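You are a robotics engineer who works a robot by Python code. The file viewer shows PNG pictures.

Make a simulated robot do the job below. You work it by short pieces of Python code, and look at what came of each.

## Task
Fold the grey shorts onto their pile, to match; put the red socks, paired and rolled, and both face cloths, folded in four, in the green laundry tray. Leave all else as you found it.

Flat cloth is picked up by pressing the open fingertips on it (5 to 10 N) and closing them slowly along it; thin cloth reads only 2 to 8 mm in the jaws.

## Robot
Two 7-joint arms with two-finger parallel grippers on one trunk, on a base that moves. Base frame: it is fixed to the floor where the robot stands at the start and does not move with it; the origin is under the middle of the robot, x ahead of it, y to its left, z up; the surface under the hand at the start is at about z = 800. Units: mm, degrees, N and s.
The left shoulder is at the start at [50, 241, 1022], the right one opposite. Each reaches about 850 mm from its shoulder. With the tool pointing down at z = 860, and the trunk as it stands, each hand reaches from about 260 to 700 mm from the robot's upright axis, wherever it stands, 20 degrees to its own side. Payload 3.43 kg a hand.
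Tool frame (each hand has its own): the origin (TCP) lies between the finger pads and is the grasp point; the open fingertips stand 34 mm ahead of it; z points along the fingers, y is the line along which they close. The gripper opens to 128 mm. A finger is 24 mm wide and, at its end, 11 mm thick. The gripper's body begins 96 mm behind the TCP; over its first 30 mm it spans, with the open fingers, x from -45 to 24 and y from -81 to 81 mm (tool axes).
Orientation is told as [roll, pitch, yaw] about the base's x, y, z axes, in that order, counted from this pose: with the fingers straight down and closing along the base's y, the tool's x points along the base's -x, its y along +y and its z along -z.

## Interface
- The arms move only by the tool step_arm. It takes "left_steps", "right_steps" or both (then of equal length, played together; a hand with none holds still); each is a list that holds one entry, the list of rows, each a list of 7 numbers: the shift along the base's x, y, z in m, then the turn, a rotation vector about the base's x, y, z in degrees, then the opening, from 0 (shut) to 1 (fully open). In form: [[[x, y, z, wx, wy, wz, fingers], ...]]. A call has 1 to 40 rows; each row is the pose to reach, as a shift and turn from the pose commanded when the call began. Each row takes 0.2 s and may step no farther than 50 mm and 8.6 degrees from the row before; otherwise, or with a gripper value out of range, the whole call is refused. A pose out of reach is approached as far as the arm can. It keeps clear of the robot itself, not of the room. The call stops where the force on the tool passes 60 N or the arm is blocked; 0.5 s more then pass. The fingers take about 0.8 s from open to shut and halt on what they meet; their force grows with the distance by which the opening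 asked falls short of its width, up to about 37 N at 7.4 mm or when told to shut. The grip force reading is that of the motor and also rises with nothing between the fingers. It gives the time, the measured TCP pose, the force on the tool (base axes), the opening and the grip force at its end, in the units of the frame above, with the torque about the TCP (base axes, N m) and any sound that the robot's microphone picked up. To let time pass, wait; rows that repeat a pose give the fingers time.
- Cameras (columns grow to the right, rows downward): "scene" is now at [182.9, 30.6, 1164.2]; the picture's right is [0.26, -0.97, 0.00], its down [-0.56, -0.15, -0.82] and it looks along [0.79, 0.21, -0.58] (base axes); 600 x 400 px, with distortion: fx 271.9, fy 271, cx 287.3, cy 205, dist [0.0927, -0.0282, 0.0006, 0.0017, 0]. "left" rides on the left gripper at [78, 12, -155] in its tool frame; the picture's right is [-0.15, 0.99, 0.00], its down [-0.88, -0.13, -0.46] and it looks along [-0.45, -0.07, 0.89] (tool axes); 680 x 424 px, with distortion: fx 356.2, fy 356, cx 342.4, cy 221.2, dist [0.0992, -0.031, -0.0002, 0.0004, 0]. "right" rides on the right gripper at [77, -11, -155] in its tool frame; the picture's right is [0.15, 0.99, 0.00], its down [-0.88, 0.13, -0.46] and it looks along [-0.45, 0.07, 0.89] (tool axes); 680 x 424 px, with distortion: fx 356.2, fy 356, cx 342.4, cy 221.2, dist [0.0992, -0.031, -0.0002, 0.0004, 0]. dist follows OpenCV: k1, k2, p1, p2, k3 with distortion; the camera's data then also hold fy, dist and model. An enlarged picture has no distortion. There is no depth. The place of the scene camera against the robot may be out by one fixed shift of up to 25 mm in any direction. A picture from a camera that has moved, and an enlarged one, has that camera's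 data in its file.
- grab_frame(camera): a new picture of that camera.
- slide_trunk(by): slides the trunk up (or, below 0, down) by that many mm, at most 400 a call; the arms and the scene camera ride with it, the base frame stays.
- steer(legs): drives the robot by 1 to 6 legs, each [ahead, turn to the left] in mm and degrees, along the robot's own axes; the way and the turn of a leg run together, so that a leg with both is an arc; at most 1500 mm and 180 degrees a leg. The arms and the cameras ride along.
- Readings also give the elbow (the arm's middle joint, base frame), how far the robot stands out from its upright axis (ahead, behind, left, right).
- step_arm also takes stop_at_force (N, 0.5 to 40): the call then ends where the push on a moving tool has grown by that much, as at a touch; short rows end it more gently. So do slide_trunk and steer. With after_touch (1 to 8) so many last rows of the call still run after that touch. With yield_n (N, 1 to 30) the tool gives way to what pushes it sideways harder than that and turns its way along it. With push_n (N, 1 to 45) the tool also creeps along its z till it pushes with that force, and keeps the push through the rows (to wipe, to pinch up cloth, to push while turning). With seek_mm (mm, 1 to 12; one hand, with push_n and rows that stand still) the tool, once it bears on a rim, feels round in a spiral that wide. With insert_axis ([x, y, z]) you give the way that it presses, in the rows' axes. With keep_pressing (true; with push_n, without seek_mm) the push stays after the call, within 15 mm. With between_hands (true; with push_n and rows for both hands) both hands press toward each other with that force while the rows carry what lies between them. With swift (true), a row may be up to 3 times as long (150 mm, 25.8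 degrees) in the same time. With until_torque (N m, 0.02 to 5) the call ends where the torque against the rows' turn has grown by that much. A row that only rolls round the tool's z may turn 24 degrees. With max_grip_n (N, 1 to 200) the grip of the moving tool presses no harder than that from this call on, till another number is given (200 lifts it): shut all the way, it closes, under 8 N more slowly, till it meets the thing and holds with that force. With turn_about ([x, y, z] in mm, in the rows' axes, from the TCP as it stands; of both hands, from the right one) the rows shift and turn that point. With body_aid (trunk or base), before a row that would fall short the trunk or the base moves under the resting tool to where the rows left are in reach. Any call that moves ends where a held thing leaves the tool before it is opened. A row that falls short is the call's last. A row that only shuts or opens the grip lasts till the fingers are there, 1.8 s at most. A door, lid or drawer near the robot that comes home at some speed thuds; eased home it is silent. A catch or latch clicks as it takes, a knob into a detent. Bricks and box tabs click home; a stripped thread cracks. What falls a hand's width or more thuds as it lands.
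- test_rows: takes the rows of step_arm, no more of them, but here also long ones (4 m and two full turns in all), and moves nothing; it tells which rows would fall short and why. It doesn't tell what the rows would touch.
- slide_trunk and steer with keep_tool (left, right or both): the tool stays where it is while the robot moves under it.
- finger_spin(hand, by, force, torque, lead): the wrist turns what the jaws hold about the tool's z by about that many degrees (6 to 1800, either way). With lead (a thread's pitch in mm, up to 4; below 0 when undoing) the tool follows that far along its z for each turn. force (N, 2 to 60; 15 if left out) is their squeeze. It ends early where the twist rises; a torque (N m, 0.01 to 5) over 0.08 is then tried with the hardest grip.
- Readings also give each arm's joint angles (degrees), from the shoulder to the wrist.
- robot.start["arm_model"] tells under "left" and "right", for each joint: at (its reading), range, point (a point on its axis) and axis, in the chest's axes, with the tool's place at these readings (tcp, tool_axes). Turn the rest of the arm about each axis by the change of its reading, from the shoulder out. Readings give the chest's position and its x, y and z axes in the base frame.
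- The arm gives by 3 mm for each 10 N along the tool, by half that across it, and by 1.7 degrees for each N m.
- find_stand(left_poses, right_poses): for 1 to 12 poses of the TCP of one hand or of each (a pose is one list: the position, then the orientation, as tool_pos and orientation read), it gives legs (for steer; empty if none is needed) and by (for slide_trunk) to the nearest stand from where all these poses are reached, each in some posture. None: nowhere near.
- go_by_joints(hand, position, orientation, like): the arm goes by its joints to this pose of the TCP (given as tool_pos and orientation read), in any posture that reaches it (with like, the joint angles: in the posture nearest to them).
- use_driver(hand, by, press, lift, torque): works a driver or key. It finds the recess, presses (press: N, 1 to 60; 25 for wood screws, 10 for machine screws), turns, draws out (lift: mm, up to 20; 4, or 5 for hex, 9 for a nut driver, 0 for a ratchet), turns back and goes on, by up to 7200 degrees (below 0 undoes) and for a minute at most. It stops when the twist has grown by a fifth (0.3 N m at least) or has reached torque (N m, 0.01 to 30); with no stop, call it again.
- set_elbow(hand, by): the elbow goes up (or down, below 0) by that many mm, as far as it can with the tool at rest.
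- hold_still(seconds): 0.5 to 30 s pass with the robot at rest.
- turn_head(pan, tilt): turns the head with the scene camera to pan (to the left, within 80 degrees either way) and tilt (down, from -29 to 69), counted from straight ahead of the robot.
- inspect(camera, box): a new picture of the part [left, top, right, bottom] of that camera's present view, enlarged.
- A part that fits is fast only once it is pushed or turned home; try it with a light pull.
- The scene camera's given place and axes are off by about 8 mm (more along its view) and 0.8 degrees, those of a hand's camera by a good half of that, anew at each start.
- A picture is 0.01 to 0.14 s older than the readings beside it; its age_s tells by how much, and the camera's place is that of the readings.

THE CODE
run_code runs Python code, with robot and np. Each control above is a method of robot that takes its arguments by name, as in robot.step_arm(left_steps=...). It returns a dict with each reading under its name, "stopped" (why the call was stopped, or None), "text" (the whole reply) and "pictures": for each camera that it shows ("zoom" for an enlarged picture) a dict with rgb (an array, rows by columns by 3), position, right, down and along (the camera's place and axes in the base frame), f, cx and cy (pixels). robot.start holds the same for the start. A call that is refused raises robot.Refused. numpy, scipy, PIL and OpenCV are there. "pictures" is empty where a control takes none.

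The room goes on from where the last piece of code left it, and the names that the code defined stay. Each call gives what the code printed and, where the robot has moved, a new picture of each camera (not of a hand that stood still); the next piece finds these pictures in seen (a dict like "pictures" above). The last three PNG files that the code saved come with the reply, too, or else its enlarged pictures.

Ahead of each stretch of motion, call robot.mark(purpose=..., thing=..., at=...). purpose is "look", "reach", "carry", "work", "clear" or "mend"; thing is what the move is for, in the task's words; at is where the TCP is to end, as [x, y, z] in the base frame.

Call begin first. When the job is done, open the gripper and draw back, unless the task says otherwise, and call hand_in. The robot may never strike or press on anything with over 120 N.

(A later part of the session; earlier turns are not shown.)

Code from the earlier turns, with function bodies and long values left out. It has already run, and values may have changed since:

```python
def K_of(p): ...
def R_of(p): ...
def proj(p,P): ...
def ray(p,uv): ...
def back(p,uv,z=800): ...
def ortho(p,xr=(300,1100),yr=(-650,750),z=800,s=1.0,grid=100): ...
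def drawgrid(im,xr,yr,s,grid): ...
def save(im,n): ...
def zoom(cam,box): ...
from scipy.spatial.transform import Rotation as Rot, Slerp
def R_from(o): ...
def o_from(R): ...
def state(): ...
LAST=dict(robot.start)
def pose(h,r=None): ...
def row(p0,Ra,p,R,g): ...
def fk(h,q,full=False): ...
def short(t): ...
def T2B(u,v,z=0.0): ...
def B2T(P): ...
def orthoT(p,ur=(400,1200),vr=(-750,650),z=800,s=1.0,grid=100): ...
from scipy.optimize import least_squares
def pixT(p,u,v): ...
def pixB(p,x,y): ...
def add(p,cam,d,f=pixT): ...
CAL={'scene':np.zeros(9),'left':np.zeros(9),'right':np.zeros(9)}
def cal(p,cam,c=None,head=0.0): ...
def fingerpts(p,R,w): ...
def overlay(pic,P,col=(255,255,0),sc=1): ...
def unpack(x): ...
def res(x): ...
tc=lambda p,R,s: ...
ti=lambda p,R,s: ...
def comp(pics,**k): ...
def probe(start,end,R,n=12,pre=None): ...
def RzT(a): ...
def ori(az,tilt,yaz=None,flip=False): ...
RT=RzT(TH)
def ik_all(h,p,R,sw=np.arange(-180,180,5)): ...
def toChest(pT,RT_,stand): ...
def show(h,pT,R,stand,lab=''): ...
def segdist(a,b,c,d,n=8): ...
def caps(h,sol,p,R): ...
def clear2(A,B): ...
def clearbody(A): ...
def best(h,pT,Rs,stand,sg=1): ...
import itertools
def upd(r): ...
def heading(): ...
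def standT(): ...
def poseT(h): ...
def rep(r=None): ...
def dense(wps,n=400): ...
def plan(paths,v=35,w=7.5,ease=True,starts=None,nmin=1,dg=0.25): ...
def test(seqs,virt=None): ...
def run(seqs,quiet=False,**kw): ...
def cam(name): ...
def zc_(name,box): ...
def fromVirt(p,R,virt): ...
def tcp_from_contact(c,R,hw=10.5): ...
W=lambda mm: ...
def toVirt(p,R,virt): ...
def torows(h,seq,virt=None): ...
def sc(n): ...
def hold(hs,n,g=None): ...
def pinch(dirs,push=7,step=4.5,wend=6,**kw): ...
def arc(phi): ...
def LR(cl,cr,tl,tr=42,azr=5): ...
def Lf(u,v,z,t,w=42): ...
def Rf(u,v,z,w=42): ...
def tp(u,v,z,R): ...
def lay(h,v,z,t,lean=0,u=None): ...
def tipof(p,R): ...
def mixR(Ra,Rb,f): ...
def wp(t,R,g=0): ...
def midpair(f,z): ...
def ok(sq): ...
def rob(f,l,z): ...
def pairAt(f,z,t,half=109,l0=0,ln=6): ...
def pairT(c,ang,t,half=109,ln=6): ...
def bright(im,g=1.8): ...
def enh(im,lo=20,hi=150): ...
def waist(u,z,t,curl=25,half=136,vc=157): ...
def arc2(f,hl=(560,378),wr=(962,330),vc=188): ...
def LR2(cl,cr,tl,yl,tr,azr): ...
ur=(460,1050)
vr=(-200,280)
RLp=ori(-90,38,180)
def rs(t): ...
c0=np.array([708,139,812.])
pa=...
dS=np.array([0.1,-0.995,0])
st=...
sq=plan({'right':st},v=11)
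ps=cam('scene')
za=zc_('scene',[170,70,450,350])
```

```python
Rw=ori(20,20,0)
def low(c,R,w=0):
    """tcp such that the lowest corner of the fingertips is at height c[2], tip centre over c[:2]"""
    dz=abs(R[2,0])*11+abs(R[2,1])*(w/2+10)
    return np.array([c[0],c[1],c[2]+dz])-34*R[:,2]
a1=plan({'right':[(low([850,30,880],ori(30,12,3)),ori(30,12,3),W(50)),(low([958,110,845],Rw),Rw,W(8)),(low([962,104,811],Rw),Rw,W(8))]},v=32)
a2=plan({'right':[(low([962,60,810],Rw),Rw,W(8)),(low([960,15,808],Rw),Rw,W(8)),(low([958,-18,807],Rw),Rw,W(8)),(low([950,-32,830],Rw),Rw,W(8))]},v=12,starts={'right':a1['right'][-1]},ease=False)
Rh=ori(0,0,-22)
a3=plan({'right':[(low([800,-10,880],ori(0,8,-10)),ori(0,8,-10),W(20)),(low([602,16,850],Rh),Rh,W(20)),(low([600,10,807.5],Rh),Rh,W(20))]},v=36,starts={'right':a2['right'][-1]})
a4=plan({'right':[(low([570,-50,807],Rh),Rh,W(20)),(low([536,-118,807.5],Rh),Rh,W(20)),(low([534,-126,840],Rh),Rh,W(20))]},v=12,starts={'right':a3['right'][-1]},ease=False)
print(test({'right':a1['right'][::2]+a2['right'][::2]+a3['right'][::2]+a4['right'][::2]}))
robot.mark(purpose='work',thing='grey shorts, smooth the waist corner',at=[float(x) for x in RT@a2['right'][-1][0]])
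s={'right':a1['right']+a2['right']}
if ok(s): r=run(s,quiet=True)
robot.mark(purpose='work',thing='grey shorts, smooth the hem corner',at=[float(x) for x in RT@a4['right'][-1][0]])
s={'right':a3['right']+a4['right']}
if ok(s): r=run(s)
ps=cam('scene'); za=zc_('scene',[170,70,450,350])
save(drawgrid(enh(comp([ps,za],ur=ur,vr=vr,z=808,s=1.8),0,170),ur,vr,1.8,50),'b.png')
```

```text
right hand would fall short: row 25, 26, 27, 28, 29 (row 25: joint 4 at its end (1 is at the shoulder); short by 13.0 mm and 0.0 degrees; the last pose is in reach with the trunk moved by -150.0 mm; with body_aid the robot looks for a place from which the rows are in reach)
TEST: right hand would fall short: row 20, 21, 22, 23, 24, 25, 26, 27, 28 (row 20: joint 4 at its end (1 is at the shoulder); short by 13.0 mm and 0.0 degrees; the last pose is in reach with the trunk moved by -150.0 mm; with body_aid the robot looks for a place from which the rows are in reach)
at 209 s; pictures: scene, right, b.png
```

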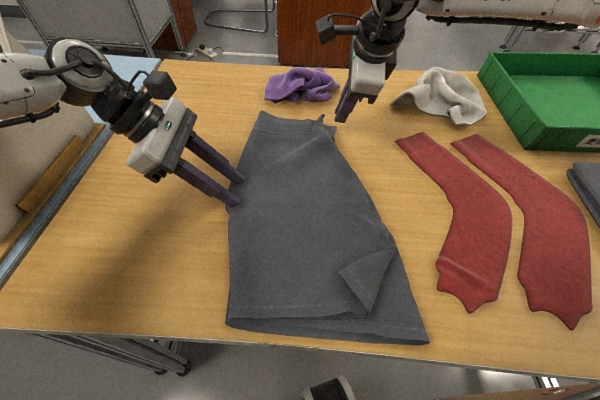

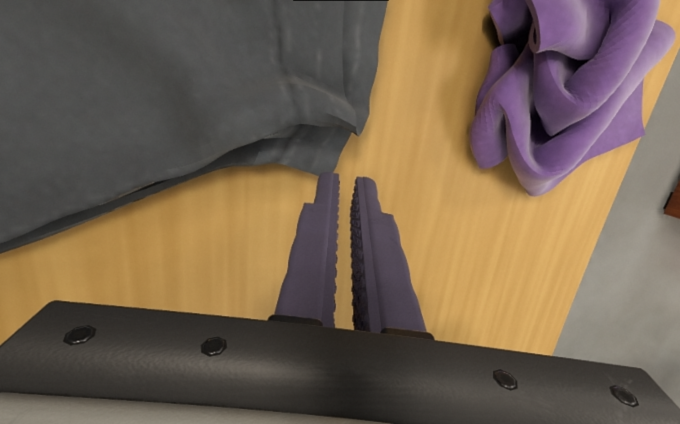

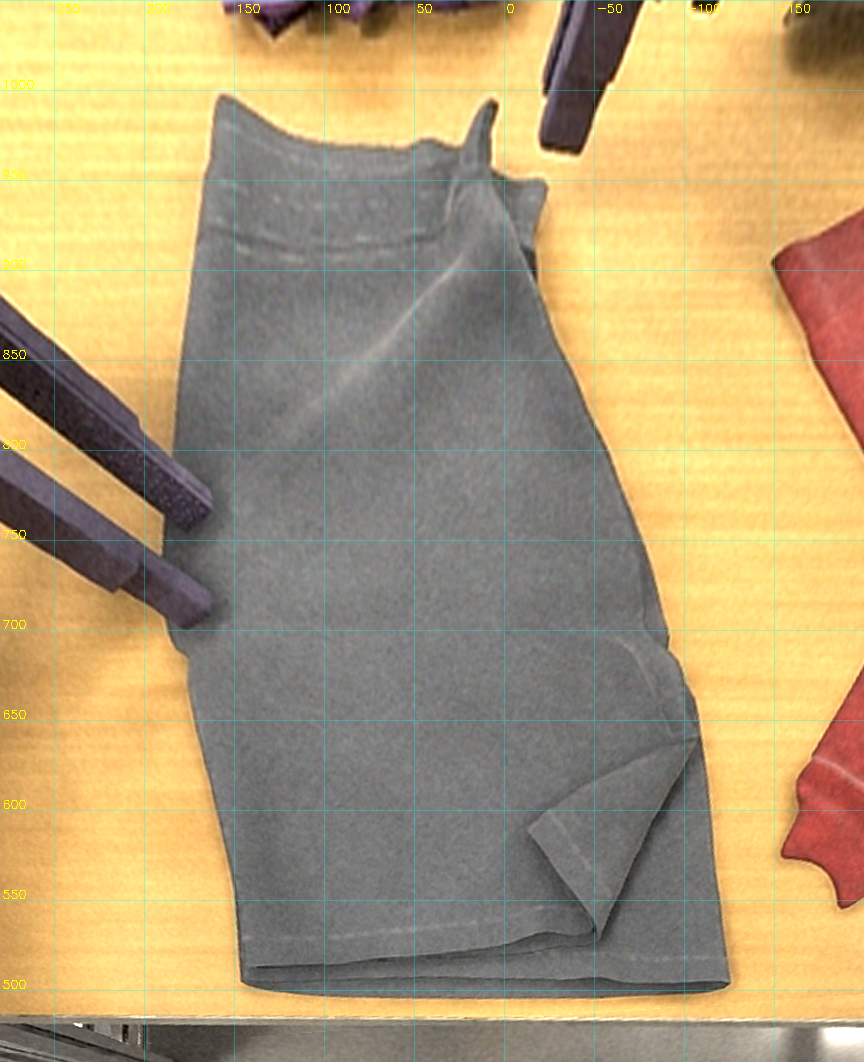

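```python
Rh0=ori(-116,6,-26); Rh1=ori(-116,27,-26)
a3=plan({'right':[(low([800,-10,880],ori(0,8,-10)),ori(0,8,-10),W(20)),(low([604,18,850],Rh0),Rh0,W(20)),(low([601,10,807.5],Rh0),Rh0,W(20))]},v=36)
Rm=ori(-116,16,-26)
a4=plan({'right':[(low([570,-52,807],Rm),Rm,W(20)),(low([535,-122,807.5],Rh1),Rh1,W(20)),(low([534,-128,845],Rh1),Rh1,W(20))]},v=12,starts={'right':a3['right'][-1]},ease=False)
robot.mark(purpose='work',thing='grey shorts, smooth the hem corner',at=[float(x) for x in RT@a4['right'][-1][0]])
s={'right':a3['right']+a4['right']}
if ok(s): r=run(s)
ps=cam('scene'); za=zc_('scene',[170,70,450,350])
save(drawgrid(enh(comp([ps,za],ur=ur,vr=vr,z=808,s=1.8),0,170),ur,vr,1.8,50),'b.png')
```

```text
t=215.2 stand=[258.3  18.9  20.9  61. ]
  left tcp [735.4 184.4 837.5] tip [735.4 163.4 810.8] tilt 38 az -90 yaz 180 F [0.3 0.1 8.9] w 43.5 gf 0.1 q [93, 20, -107, 69, -43, 62, -77]
  right tcp [ 541.  -114.3  879.8] tip [ 534.2 -128.2  849.5] tilt 27 az -116 yaz -26 F [-1.6  0.6  0.5] w 19.5 gf 0.0 q [116, 42, -116, 136, -62, 91, 42]
  TEXT: ["right joints allow a turn about the tool's z of: [150.0, -220.0]"]
at 215 s; pictures: scene, right, b.png
```

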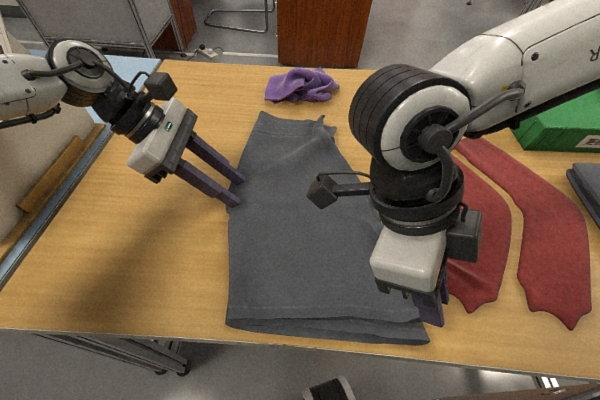

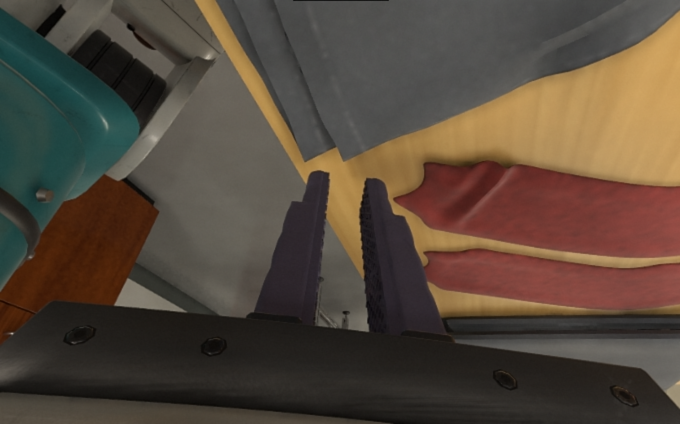

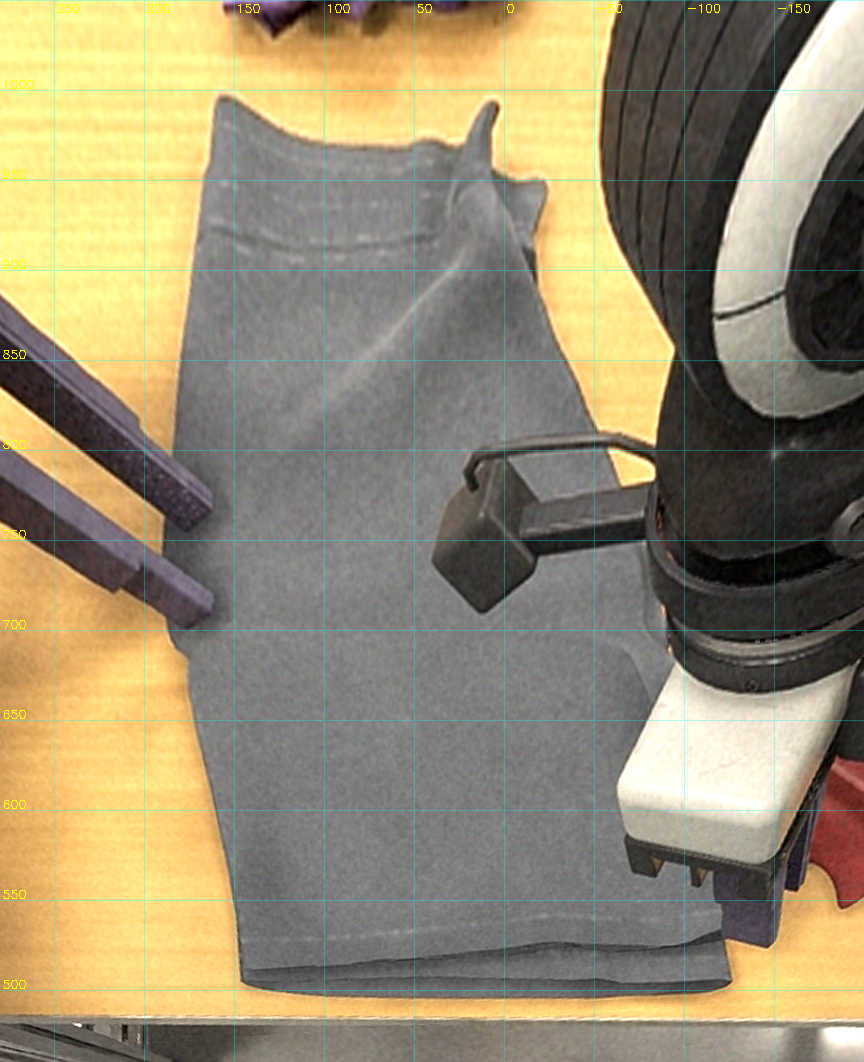

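```python
def lay(h,v,z,t,lean=None,u=None):
    if u is None: u=783 if h=='left' else 587
    if lean is None: lean=-3 if h=='left' else 10
    R=ori(0,0,90) if h=='left' else ori(0,0,-90)
    R=Rot.from_euler('x',-t,degrees=True).as_matrix()@Rot.from_euler('y',-lean,degrees=True).as_matrix()@R
    return tp(u,v,z,R),R
RpL=ori(-90,3,180); RpR=ori(90,10,0)
def marg(h,p,R,st):
    b=best(h,p,[R],st)
    return (-1,None) if b is None else (round(b[0]),round(b[1][0][6]),round(b[1][0][3]))
out=[]
for vr_,tz in itertools.product((-200,-230,-260,-290),(100,140,180)):
    ur_=240
    P=max(((min(marg('left',tp(712,148,804,RpL),RpL,(ur_,vr_,h1,tz))[0],marg('right',tp(712,-48,804,RpR),RpR,(ur_,vr_,h1,tz))[0]),h1) for h1 in (10,17,24,31)))
    L=[]
    for h2 in (-25,-32,-39,-46):
        st=(ur_,vr_,h2,tz)
        m=[marg('left',*lay('left',-690,1065,45),st)[0],marg('right',*lay('right',-690,1065,25),st)[0],marg('left',*lay('left',-470,852,45),st)[0],marg('right',*lay('right',-470,852,40),st)[0]]
        L.append((min(m),h2,m))
    print(vr_,tz,P,max(L))
```

```text
-200 100 (37, 17) (10, -39, [18, 30, 49, 10])
-200 140 (39, 24) (9, -39, [24, 32, 52, 9])
-200 180 (40, 24) (12, -39, [28, 30, 55, 12])
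-230 100 (35, 24) (10, -32, [10, 28, 53, 11])
-230 140 (39, 24) (9, -32, [19, 29, 55, 9])
-230 180 (41, 24) (9, -32, [23, 28, 53, 9])
-260 100 (35, 24) (6, -32, [29, 26, 49, 6])
-260 140 (37, 24) (10, -25, [10, 26, 51, 11])
-260 180 (37, 24) (9, -25, [15, 24, 46, 9])
-290 100 (32, 24) (8, -25, [21, 23, 52, 8])
-290 140 (32, 24) (6, -25, [24, 27, 49, 6])
-290 180 (31, 24) (7, -25, [25, 28, 45, 7])
at 215 s; pictures: none, as the robot has not moved
```

```python
def simlegs(st,legs):
    u,v,h=st[:3]; out=[]
    for d,a in legs:
        for k in range(20):
            hm=np.radians(h+a/40); u+=d/20*np.cos(hm); v+=d/20*np.sin(hm); h+=a/20; out.append((u,v,h))
    return np.array(out)
STB=(240,-225,21,170)
s0=standT()
def f3(x): 
    e=simlegs(s0,[[-x[0],68],[-x[1],0],[x[2],STB[2]-s0[2]-68]])[-1]; return [e[0]-STB[0],e[1]-STB[1],0.01*(x[0]-x[2]-30)]
x=least_squares(f3,[60,200,40]).x; legs=[[-x[0],68.],[-x[1],0.],[x[2],STB[2]-s0[2]-68]]; legs=[[float(round(a,1)) for a in l] for l in legs]; print(legs); print(np.round(simlegs(s0,legs)[::6]))
vl=fromVirt(tp(712,148,1010,RpL),RpL,STB); vr=fromVirt(tp(712,-48,1010,RpR),RpR,STB)
pL,RL=poseT('left'); pR,RR=poseT('right')
sq=plan({'left':[(pL+[0,15,40],RL,W(60)),(*vl,W(100))],'right':[(pR+[50,40,30],mixR(RR,vr[1],0.3),W(40)),(*vr,W(100))]},v=38)
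print(tipof(*vl),tipof(*vr))
robot.mark(purpose='reach',thing='grey shorts, cross fold',at=[float(x) for x in RT@tp(712,-48,1010,RpR)])
if ok(sq):
    r=run(sq,quiet=True)
    r=upd(robot.slide_trunk(by=170-standT()[3]))
    r=upd(robot.steer(legs=legs)); rep(r)
    r=upd(robot.turn_head(pan=-2,tilt=50))
```

```text
[[3671.9, 68.0], [-218.6, 0.0], [-3701.9, -67.9]]
[[ 428.   89.   24.]
 [1331.  710.   45.]
 [1961. 1607.   65.]
 [2239. 2667.   86.]
 [2247. 2796.   89.]
 [2246. 2730.   89.]
 [2245. 2665.   89.]
 [2184. 2080.   79.]
 [1780. 1052.   58.]
 [1043.  229.   38.]]
[730.96600491 391.11688016 901.        ] [730.62392056 195.11717869 901.        ]
Traceback (most recent call last):
  File "code70", line 20, in <module>
    r=upd(robot.steer(legs=legs)); rep(r)
          ~~~~~~~~~~~^^^^^^^^^^^
Refused: 3671.9 is not a number from -1500 to 1500
at 220 s; pictures: scene, right, left
```

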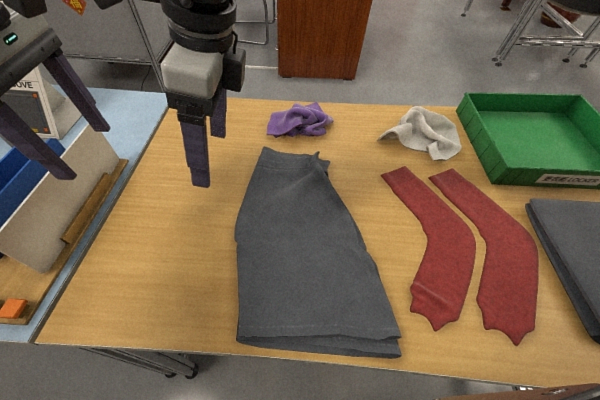

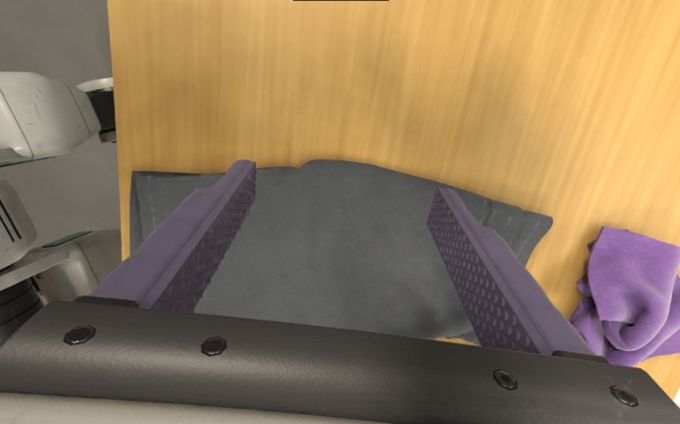

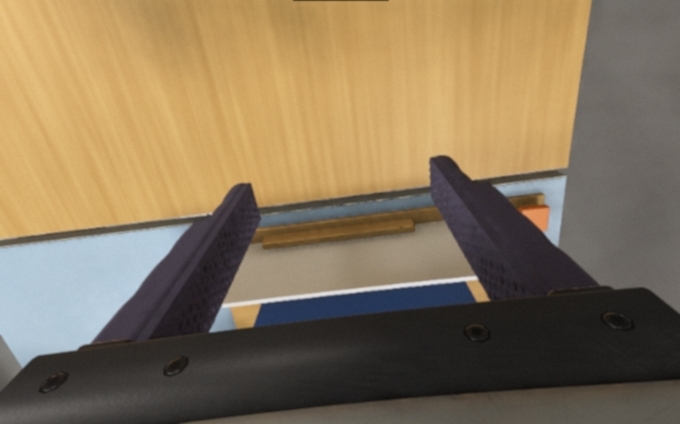

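```python
s0=standT()
def f3(x): 
    e=simlegs(s0,[[-60,66],[-x[0],0],[x[1],STB[2]-s0[2]-66]])[-1]; return [e[0]-STB[0],e[1]-STB[1]]
x=least_squares(f3,[200,40]).x; legs=[[-60.,66.],[-x[0],0.],[x[1],STB[2]-s0[2]-66]]; legs=[[float(round(a,1)) for a in l] for l in legs]; print(legs)
tr=simlegs(s0,legs); print(np.round(tr[::6]))
def safe(tr):
    h=np.radians(tr[:,2]); m=486-tr[:,0]-(100*np.abs(np.cos(h))+210*np.abs(np.sin(h)))
    lg=min(np.hypot(tr[:,0]-516,tr[:,1]-442).min(),np.hypot(tr[:,0]-516,tr[:,1]+735).min())
    print('edge margin',m.min().round(),'leg dist',lg.round(),'u range',tr[:,0].min().round(),tr[:,0].max().round())
    return m.min()>10 and lg>330 and tr[:,0].min()>-50
if safe(tr):
    r=upd(robot.steer(legs=legs)); rep(r)
    r=upd(robot.turn_head(pan=-62,tilt=44))
    ps=cam('scene'); za=zc_('scene',[200,90,500,290])
    save(np.hstack([drawgrid(enh(comp([ps,za],ur=(480,960),vr=(-780,-380),z=z,s=1.7),0,200),(480,960),(-780,-380),1.7,50) for z in (801,833)]),'b.png')
```

```text
[[-60.0, 66.0], [-239.9, 0.0], [54.2, -65.7]]
[[ 254.   18.   24.]
 [ 240.    8.   44.]
 [ 229.   -7.   64.]
 [ 224.  -24.   83.]
 [ 220.  -87.   87.]
 [ 216. -159.   87.]
 [ 212. -231.   87.]
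 [ 211. -258.   77.]
 [ 217. -244.   57.]
 [ 228. -232.   37.]]
edge margin 24.0 leg dist 499.0 u range 210.0 254.0
t=228.1 stand=[ 236.7 -222.8   19.8  169.6]
  left tcp [ 716.4  146.7 1041.4] tip [ 716.5  145.1 1007.4] tilt 3 az -86 yaz 179 F [ 0.5 -0.1 -0.9] w 98.7 gf 0.1 q [114, 23, -120, 65, -59, 82, -77]
  right tcp [ 714.1  -57.2 1043.9] tip [ 714.2  -51.4 1010.4] tilt 10 az 89 yaz -1 F [ 0.2 -0.7 -1. ] w 101.1 gf 0.0 q [108, 16, -100, 82, -71, 78, -5]
at 230 s; pictures: scene, right, left, b.png
```

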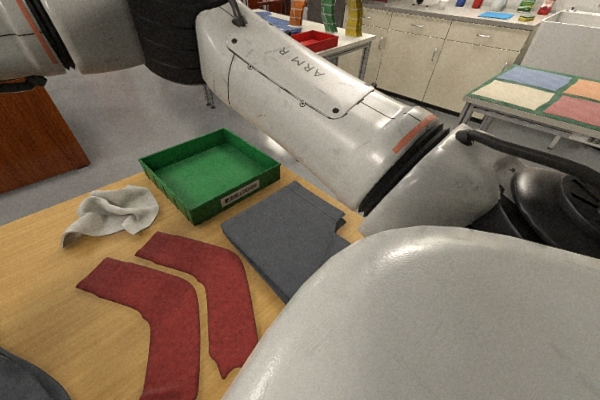

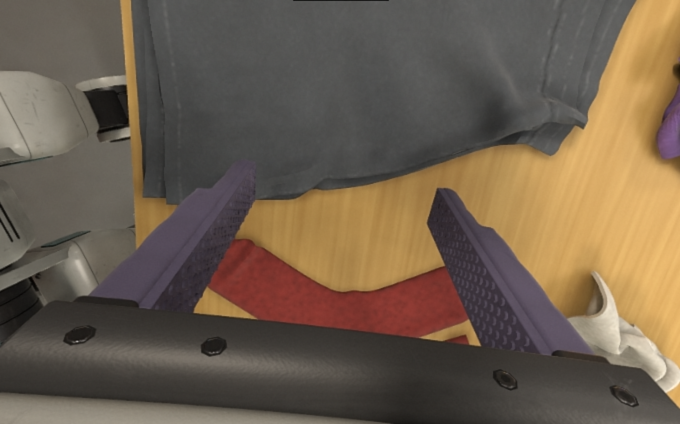

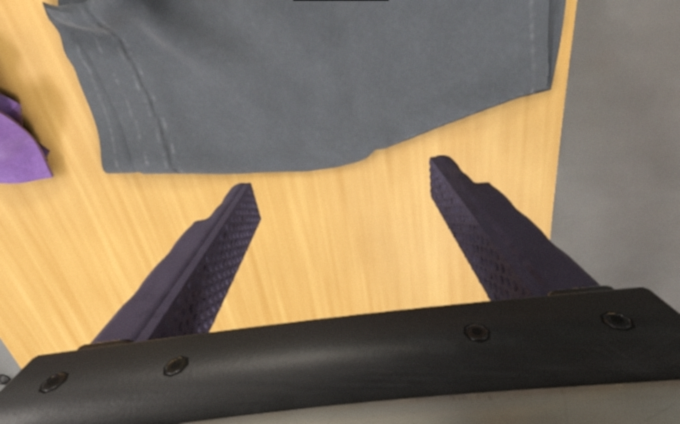

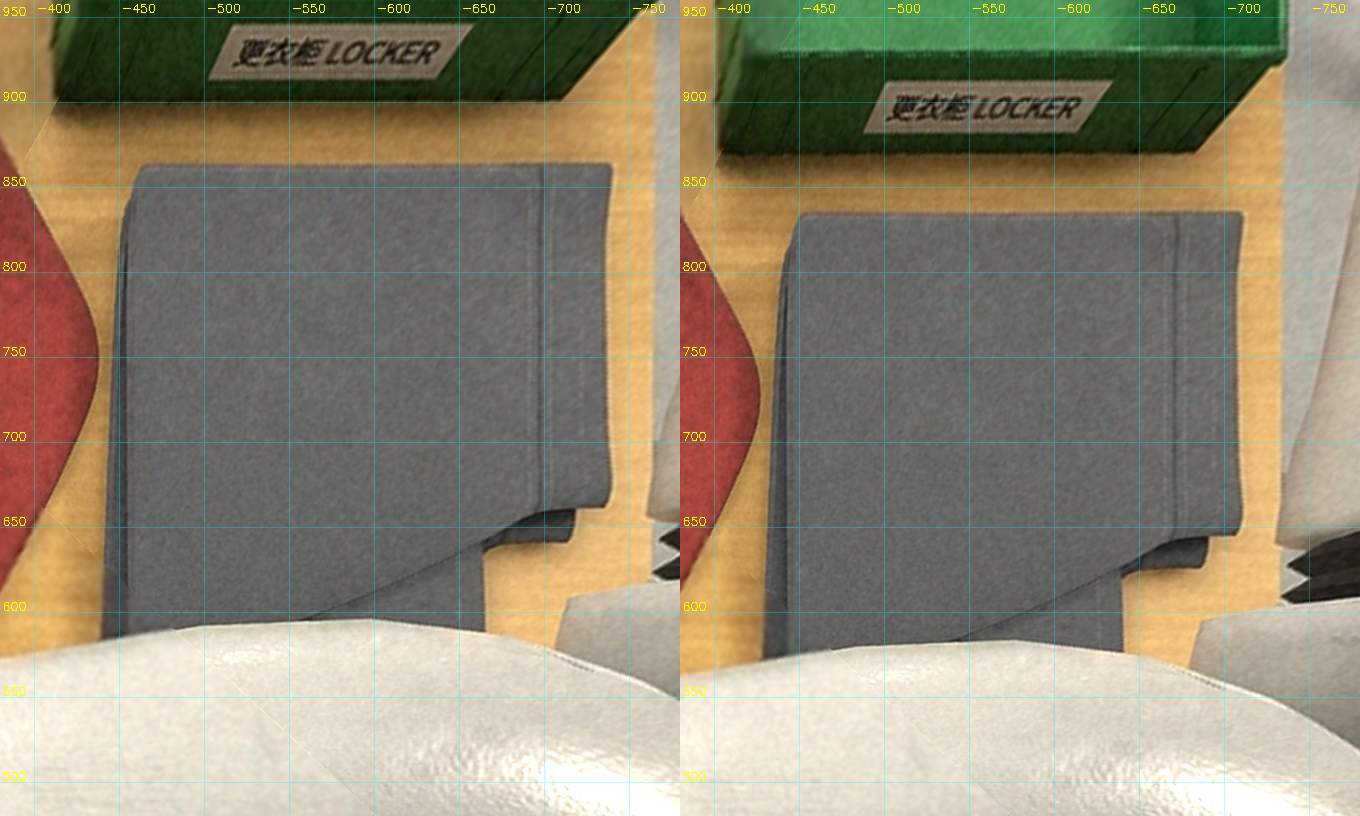

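```python
r=upd(robot.turn_head(pan=0,tilt=48))
P1={n:cam(n) for n in CAL}
ur=(470,1020);vr=(-170,230)
save(enh(np.hstack([orthoT(P1[n],ur=ur,vr=vr,z=807,s=1.3,grid=50) for n in ('left','right','scene')]),0,190),'a.png')
```

```text
at 231 s; pictures: scene, a.png
```

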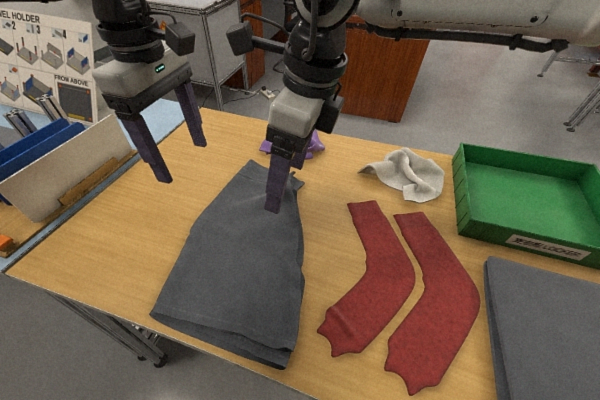

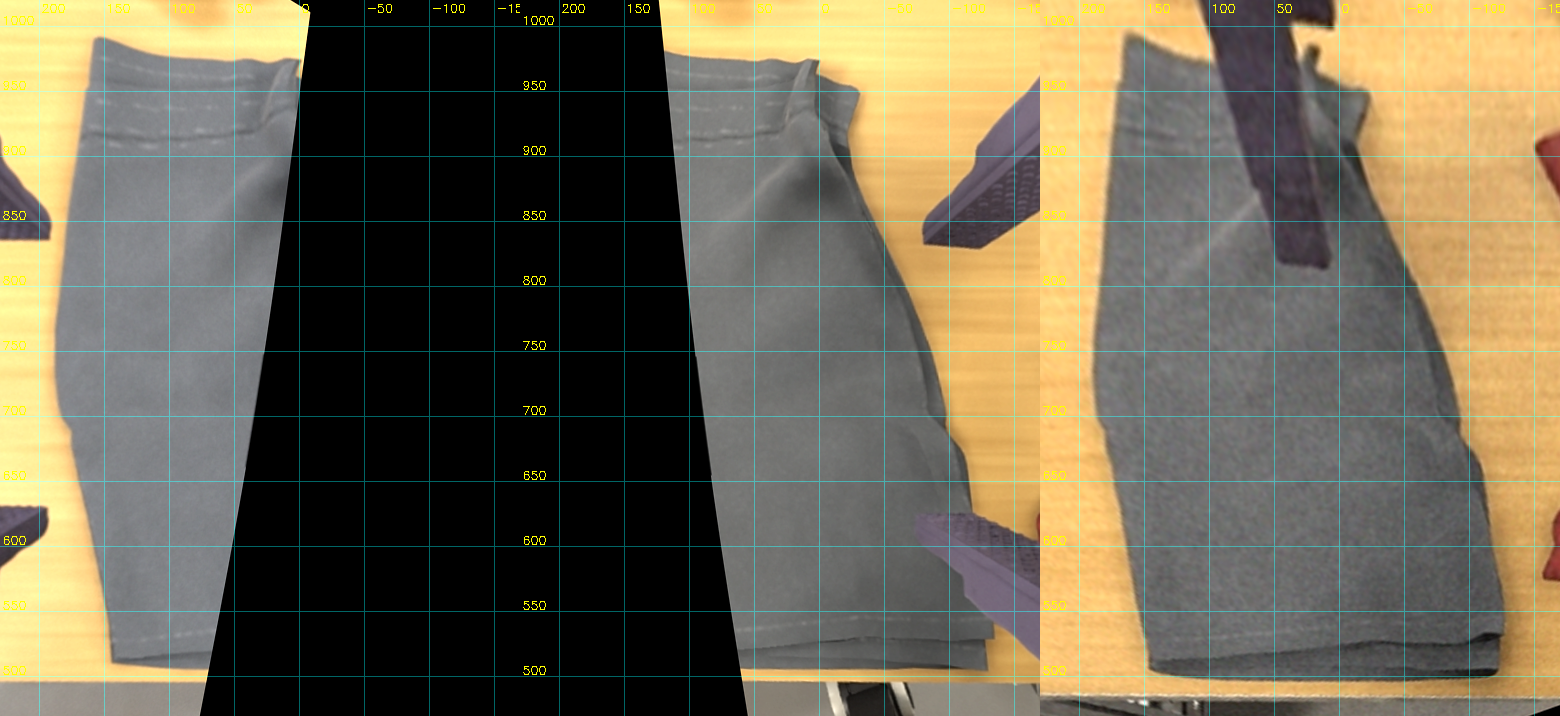

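```python
sq=plan({'left':[(low([708,146,811],RpL),RpL,W(100))],'right':[(low([708,-49,811],RpR),RpR,W(100))]},v=34)
robot.mark(purpose='reach',thing='grey shorts, cross fold',at=[float(x) for x in RT@sq['right'][-1][0]])
if ok(sq):
    r=run(sq,quiet=True)
    r=run(hold(('left','right'),5),push_n=8,insert_axis=[0,0,-1])
    robot.mark(purpose='work',thing='grey shorts, pinch the cross fold',at=[float(x) for x in RT@poseT('right')[0]])
    r=pinch({'left':[0,0,0],'right':[0,0,0]},push=8,step=6,max_grip_n=22)
    save(enh(zc_('scene',[130,140,340,380])['rgb'],0,170),'a.png')
```

```text
t=235.0 stand=[ 236.7 -222.7   19.8  169. ]
  left tcp [708.2 147.6 838.1] tip [708.4 146.  804.1] tilt 3 az -84 yaz 180 F [-0.7  0.7  8.9] w 98.6 gf 0.1 q [95, 22, -125, 65, -67, 62, -75]
  right tcp [707.1 -54.7 839.8] tip [707.1 -48.6 806.4] tilt 10 az 89 yaz -0 F [-0.8 -1.2  7.9] w 100.1 gf 0.1 q [89, 13, -111, 80, -87, 59, -3]
  TEXT: ["left joints allow a turn about the tool's z of: [100.0, -250.0]", "right joints allow a turn about the tool's z of: [190.0, -160.0]"]
t=242.8 stand=[ 236.7 -222.8   19.8  168.9]
  left tcp [708.9 147.2 838.8] tip [709.1 145.3 804.9] tilt 3 az -85 yaz 180 F [ 0.6 -0.8  7.4] w 9.9 gf 20.0 q [95, 22, -124, 65, -67, 62, -75]
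  right tcp [707.5 -53.3 841.8] tip [707.5 -47.1 808.4] tilt 10 az 90 yaz 0 F [-1.2  0.1  7.6] w 11.1 gf 20.2 q [89, 13, -110, 80, -87, 59, -3]
  TEXT: ["left joints allow a turn about the tool's z of: [100.0, -250.0]", "right joints allow a turn about the tool's z of: [190.0, -160.0]"]
at 243 s; pictures: scene, right, left, a.png
```

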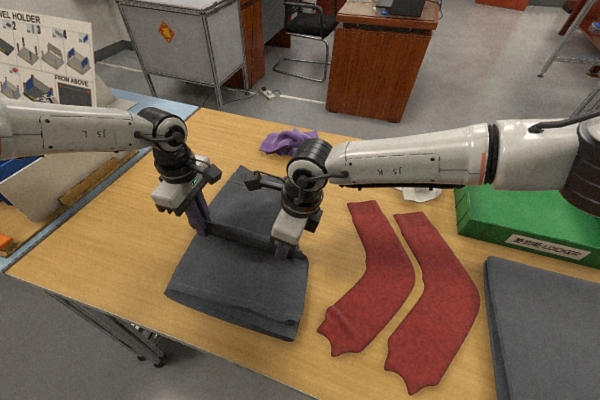

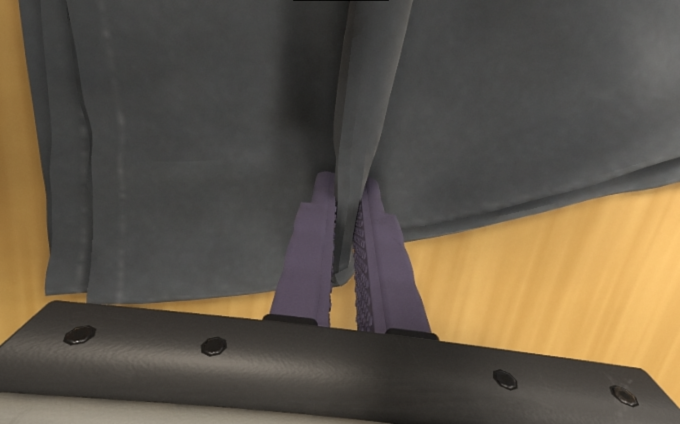

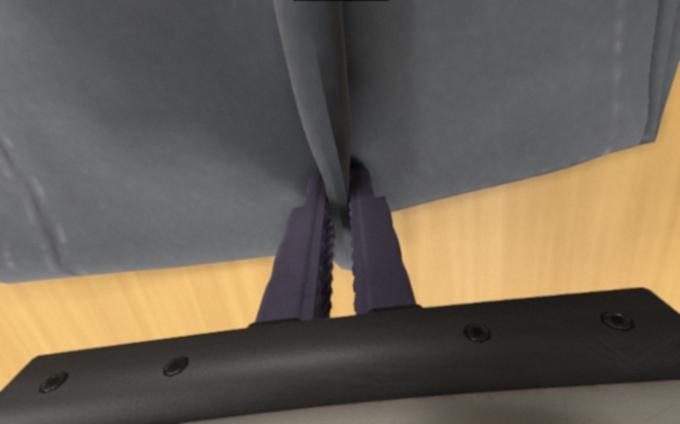

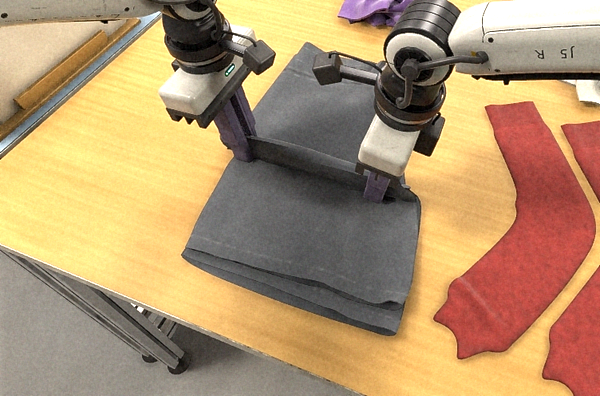

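```python
s0=standT(); STL=(s0[0],s0[1],-35,s0[3])
def layp(v,z,t): return (*lay('left',v,z,t,u=797),0),(*lay('right',v,z,t,u=604),0)
L0=layp(-688,1112,44); vl=fromVirt(*L0[0][:2],STL); vr=fromVirt(*L0[1][:2],STL)
pL,RL=poseT('left'); pR,RR=poseT('right'); tl,tr_=tipof(pL,RL),tipof(pR,RR)
def midpair(f,z):
    a0,b0,a1,b1=tl,tr_,tipof(*vl),tipof(*vr)
    c=(a0+b0)/2*(1-f)+(a1+b1)/2*f; an0=np.arctan2(*(a0-b0)[1::-1]); an1=np.arctan2(*(a1-b1)[1::-1]); an=an0+(an1-an0)*f
    d=np.array([np.cos(an),np.sin(an),0])*96.3; c[2]=z
    return wp(c+d,mixR(RL,vl[1],f)),wp(c-d,mixR(RR,vr[1],f))
M=[midpair(0,920),midpair(0.05,1030),midpair(0.3,1095),midpair(0.65,1110),midpair(1,1112)]
sq=plan({'left':[m[0] for m in M],'right':[m[1] for m in M]},v=30)
LY=[layp(-690,1052,44),layp(-640,996,44),layp(-560,922,44),layp(-483,842,44)]
t1=test(sq); t2=test({'left':[M[1][0],M[3][0],M[4][0]]+[(*fromVirt(*l[0][:2],STL),0) for l in LY],'right':[M[1][1],M[3][1],M[4][1]]+[(*fromVirt(*l[1][:2],STL),0) for l in LY]})
print(len(sq['left']),t1,t2,sep='\n')
print([marg(h,*l[i][:2],STL) for l in [L0]+LY for i,h in enumerate(('left','right'))])
robot.mark(purpose='carry',thing='grey shorts',at=[float(x) for x in RT@L0[1][0]])
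if 'every row' in t1 and 'every row' in t2:
    r=run(sq)
    if min(LAST['left_gripper_width'],LAST['right_gripper_width'])>8:
        r=upd(robot.steer(legs=[[0,float(STL[2]-s0[2])]])); rep(r)
```

```text
19
every row is in reach
every row is in reach
[(9, -125, 21), (19, 33, 97), (17, -123, 29), (22, 39, 99), (39, -114, 54), (21, 50, 101), (55, -112, 73), (20, 62, 98), (52, -120, 81), (9, 64, 87)]
t=247.3 stand=[ 236.7 -222.8   19.8  170.3]
  left tcp [ 920.3  -18.3 1131.1] tip [ 938.5  -33.2 1106.5] tilt 44 az -39 yaz 145 F [-0.2 -0.8 -0.6] w 8.4 gf 20.8 q [102, -1, -94, 26, -56, 62, -124]
  right tcp [ 806.4 -183.7 1131.3] tip [ 828.7 -192.5 1107.2] tilt 45 az -21 yaz -36 F [ 0.7  1.6 -2.1] w 10.6 gf 20.0 q [127, 16, -116, 97, -97, 92, 34]
  TEXT: ["left joints allow a turn about the tool's z of: [50.0, -300.0]", "right joints allow a turn about the tool's z of: [140.0, -200.0]"]
t=250.3 stand=[ 238.9 -220.7  -36.5  170.3]
  left tcp [ 791.1 -672.2 1130.5] tip [ 789.1 -695.6 1106. ] tilt 44 az -95 yaz 89 F [-1.7 -0.7 -0.6] w 8.4 gf 21.1 q [102, -1, -94, 26, -56, 62, -124]
  right tcp [ 589.8 -671.4 1131.5] tip [ 595.  -694.7 1107.3] tilt 45 az -77 yaz -91 F [ 1.1  0.5 -0.8] w 10.9 gf 21.3 q [127, 16, -116, 97, -97, 92, 34]
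at 250 s; pictures: scene, right, left
```

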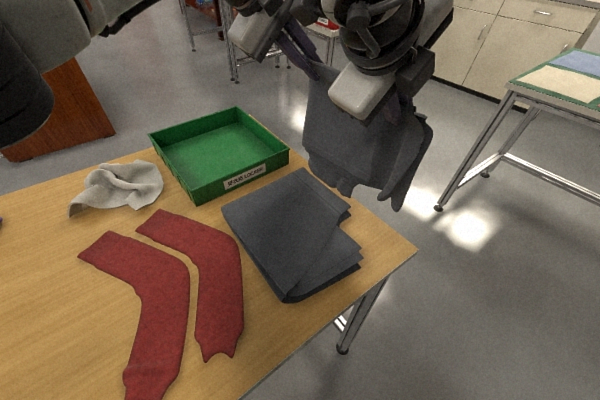

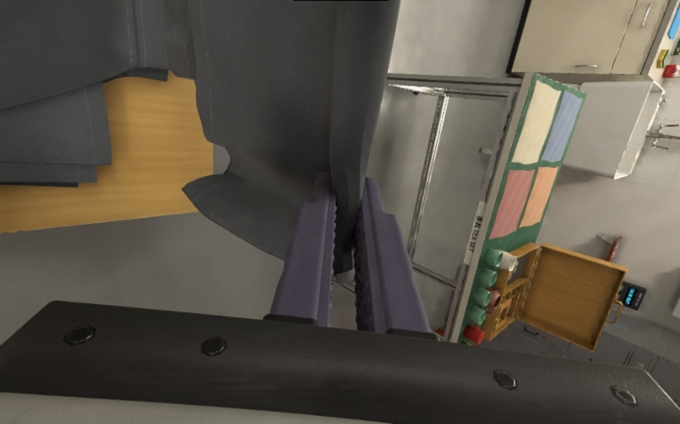

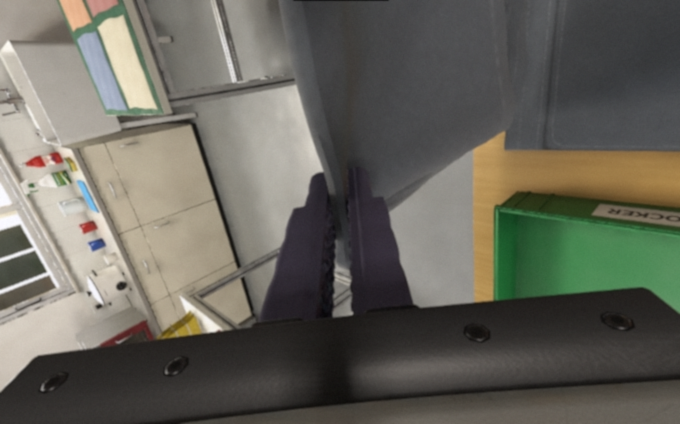

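```python
def layp(v,z,t,du=0): return (*lay('left',v,z,t,u=797+du),0),(*lay('right',v,z,t,u=604+du),0)
LY=[layp(-684,1052,44,-16),layp(-636,996,44,-16),layp(-560,922,44,-4),layp(-486,846,44,0)]
sq=plan({'left':[l[0] for l in LY],'right':[l[1] for l in LY]},v=20)
robot.mark(purpose='carry',thing='grey shorts, onto the pile',at=[float(x) for x in RT@LY[-1][1][0]])
if ok(sq): r=run(sq)
```

```text
t=255.1 stand=[ 238.9 -220.8  -36.6  171.4]
  left tcp [ 798.4 -462.9  871.4] tip [ 796.6 -486.5  847. ] tilt 44 az -94 yaz 90 F [-1.6 -1.8  1.8] w 8.4 gf 20.8 q [81, 44, -105, 83, -68, 28, -123]
  right tcp [ 597.7 -462.3  870.4] tip [ 603.7 -485.7  846.4] tilt 45 az -76 yaz -90 F [ 0.6 -0.4 -0.3] w 10.9 gf 21.7 q [91, -17, -120, 87, -113, 97, 68]
  TEXT: ["left joints allow a turn about the tool's z of: [50.0, -350.0]", "right joints allow a turn about the tool's z of: [110.0, -20.0]"]
at 255 s; pictures: scene, right, left
```

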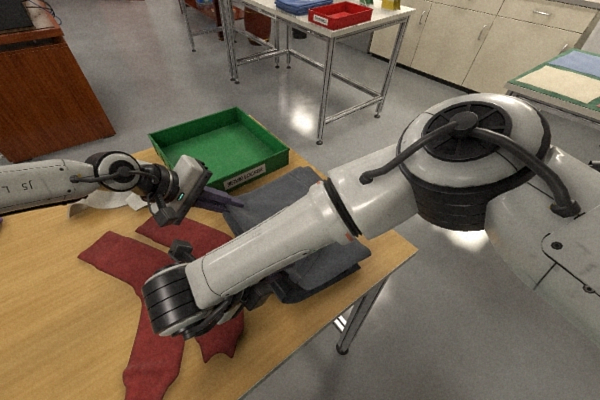

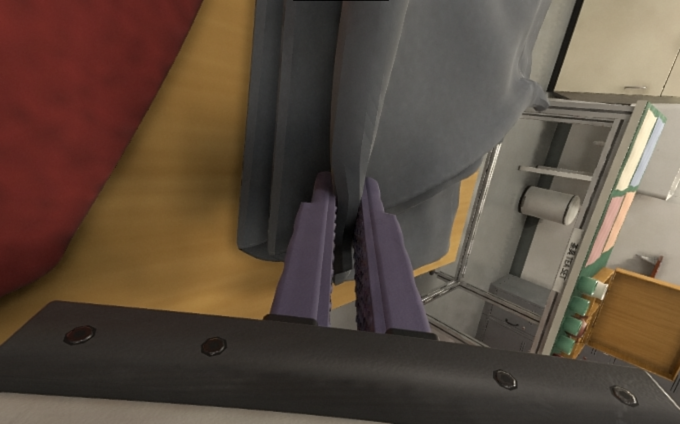

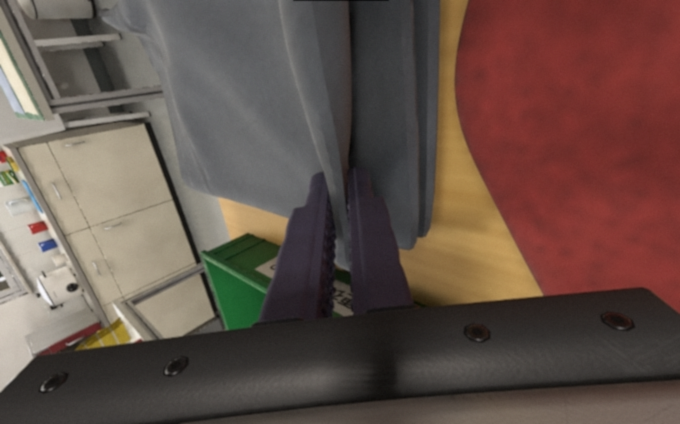

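```python
P1={n:sc(n) for n in CAL}
ur=(480,960);vr=(-800,-380)
save(enh(np.hstack([orthoT(P1[n],ur=ur,vr=vr,z=840,s=1.25,grid=50) for n in ('left','right','scene')]),0,190),'a.png')
save(enh(zc_('scene',[200,140,400,320])['rgb'],0,170),'b.png')
```

```text
at 255 s; pictures: a.png, b.png
```

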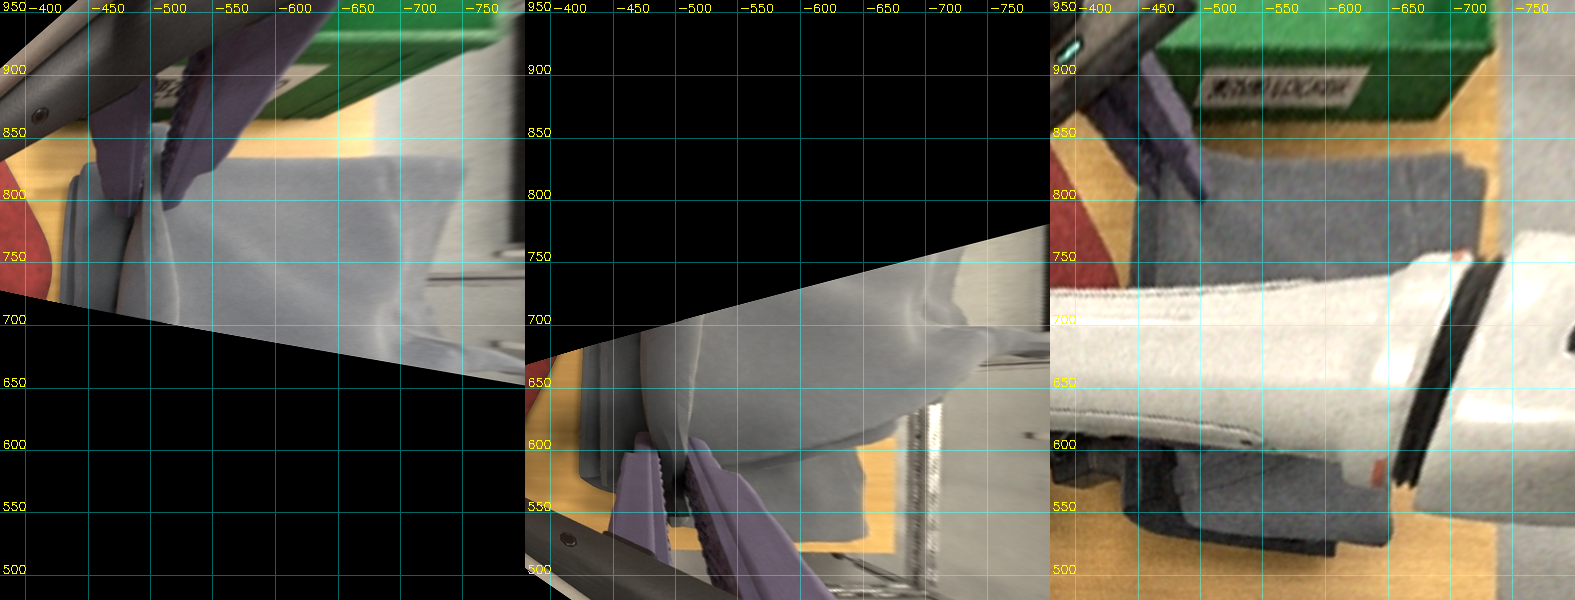

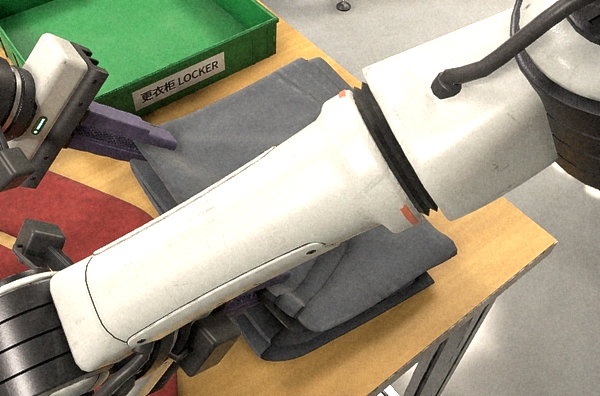

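```python
def rel(h,v,z,t,w,du=0):
    p,R=lay(h,v,z,t,u=(798 if h=='left' else 605)+du); return (p,R,W(w))
pa={h:[rel(h,-482,843,44,0),rel(h,-488,849,44,28),rel(h,-462,880,36,34),rel(h,-465,940,22,40)] for h in ('left','right')}
s1=plan({h:pa[h][:1] for h in pa},v=10); s2={h:[(pa[h][0][0]*0.5+pa[h][1][0]*0.5,pa[h][1][1],W(19)),pa[h][1],pa[h][1]] for h in pa}
s3=plan({h:pa[h][2:] for h in pa},v=20,starts={h:pa[h][1] for h in pa})
sq={h:s1[h]+s2[h]+s3[h] for h in pa}
robot.mark(purpose='clear',thing='grey shorts',at=[float(x) for x in RT@sq['right'][-1][0]])
if ok(sq): r=run(sq,max_grip_n=200)
save(enh(zc_('scene',[200,140,400,320])['rgb'],0,170),'b.png')
```

```text
t=257.9 stand=[ 238.9 -220.7  -36.5  170.1]
  left tcp [ 800.3 -451.8  971.1] tip [ 798.4 -464.4  939.6] tilt 22 az -98 yaz 90 F [-0.1 -0.9  0.2] w 38.5 gf 0.0 q [103, 34, -111, 78, -68, 58, -107]
  right tcp [ 599.  -452.9  970.8] tip [ 604.8 -465.4  939.7] tilt 24 az -65 yaz -90 F [-0.2  1.1 -0.9] w 37.9 gf 0.0 q [100, 0, -100, 98, -101, 93, 60]
  TEXT: ["left joints allow a turn about the tool's z of: [60.0, -290.0]", "right joints allow a turn about the tool's z of: [120.0, -230.0]"]
at 258 s; pictures: scene, right, left, b.png
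```

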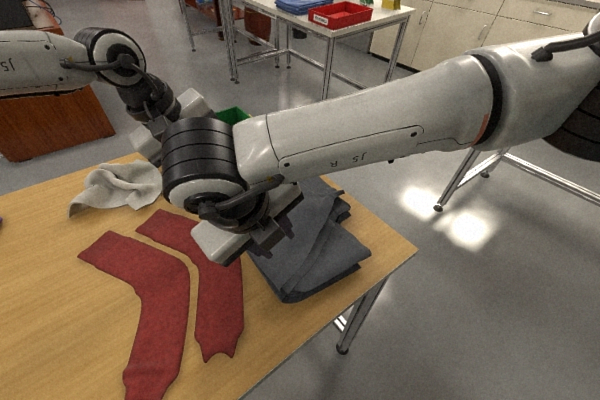

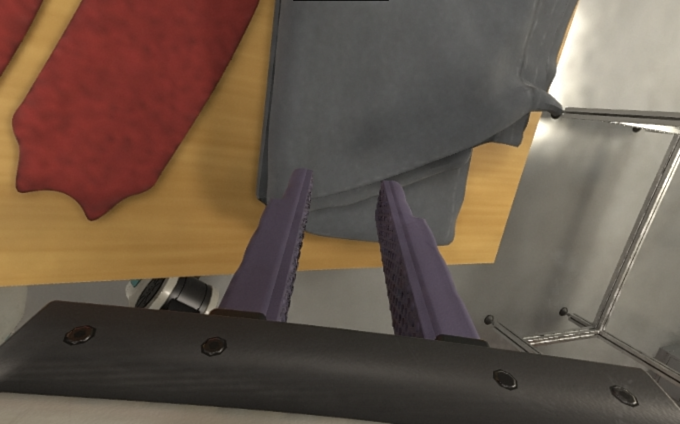

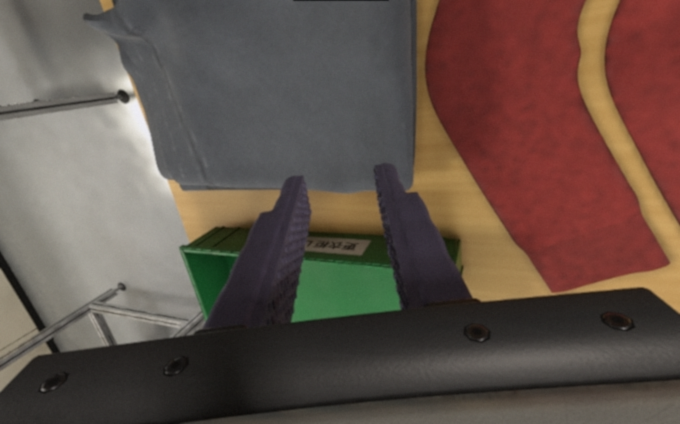

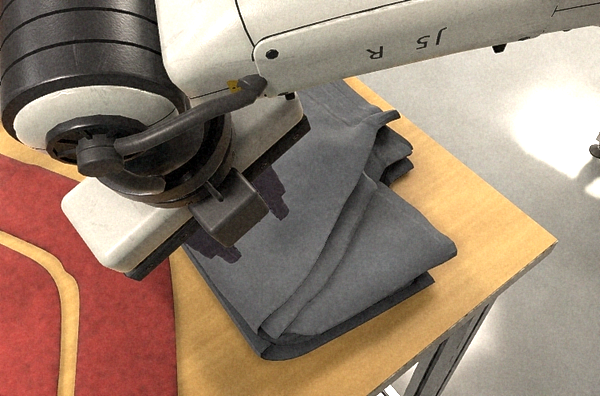

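```python
def tri(obs):
    A=np.zeros((3,3)); b=np.zeros(3); rs_=[]
    for p,uv in obs:
        d=ray(p,uv)[0]; M_=np.eye(3)-np.outer(d,d); A+=M_; b+=M_@p['position']; rs_.append((M_,p['position']))
    X=np.linalg.solve(A,b); return np.round(B2T(X),1),[round(float(np.linalg.norm(M_@(X-o))),1) for M_,o in rs_]
P1={n:cam(n) for n in CAL}
zs=zc_('scene',[290,160,370,230]); zr=zc_('right',[470,50,600,170]); zl=zc_('left',[60,0,200,110])
print(tri([(P1['left'],(86,17)),(P1['right'],(562,112))]))
print('waist far',tri([(P1['left'],(163,177)),(P1['scene'],(321,166))]))
save(np.hstack([enh(zs['rgb'],0,170)[:396],enh(zr['rgb'],0,170)[:396]]),'a.png'); save(enh(zl['rgb'],0,200),'b.png')
ur=(480,960);vr=(-800,-380)
save(enh(np.hstack([orthoT(P1[n],ur=ur,vr=vr,z=840,s=1.25,grid=50) for n in ('left','right')]),0,190),'c.png')
```

```text
(array([ 673.8, -724.8,  857.3]), [2.2, 2.2])
waist far (array([ 844.1, -800.4,  784.7]), [3.4, 3.4])
at 258 s; pictures: a.png, b.png, c.png
```

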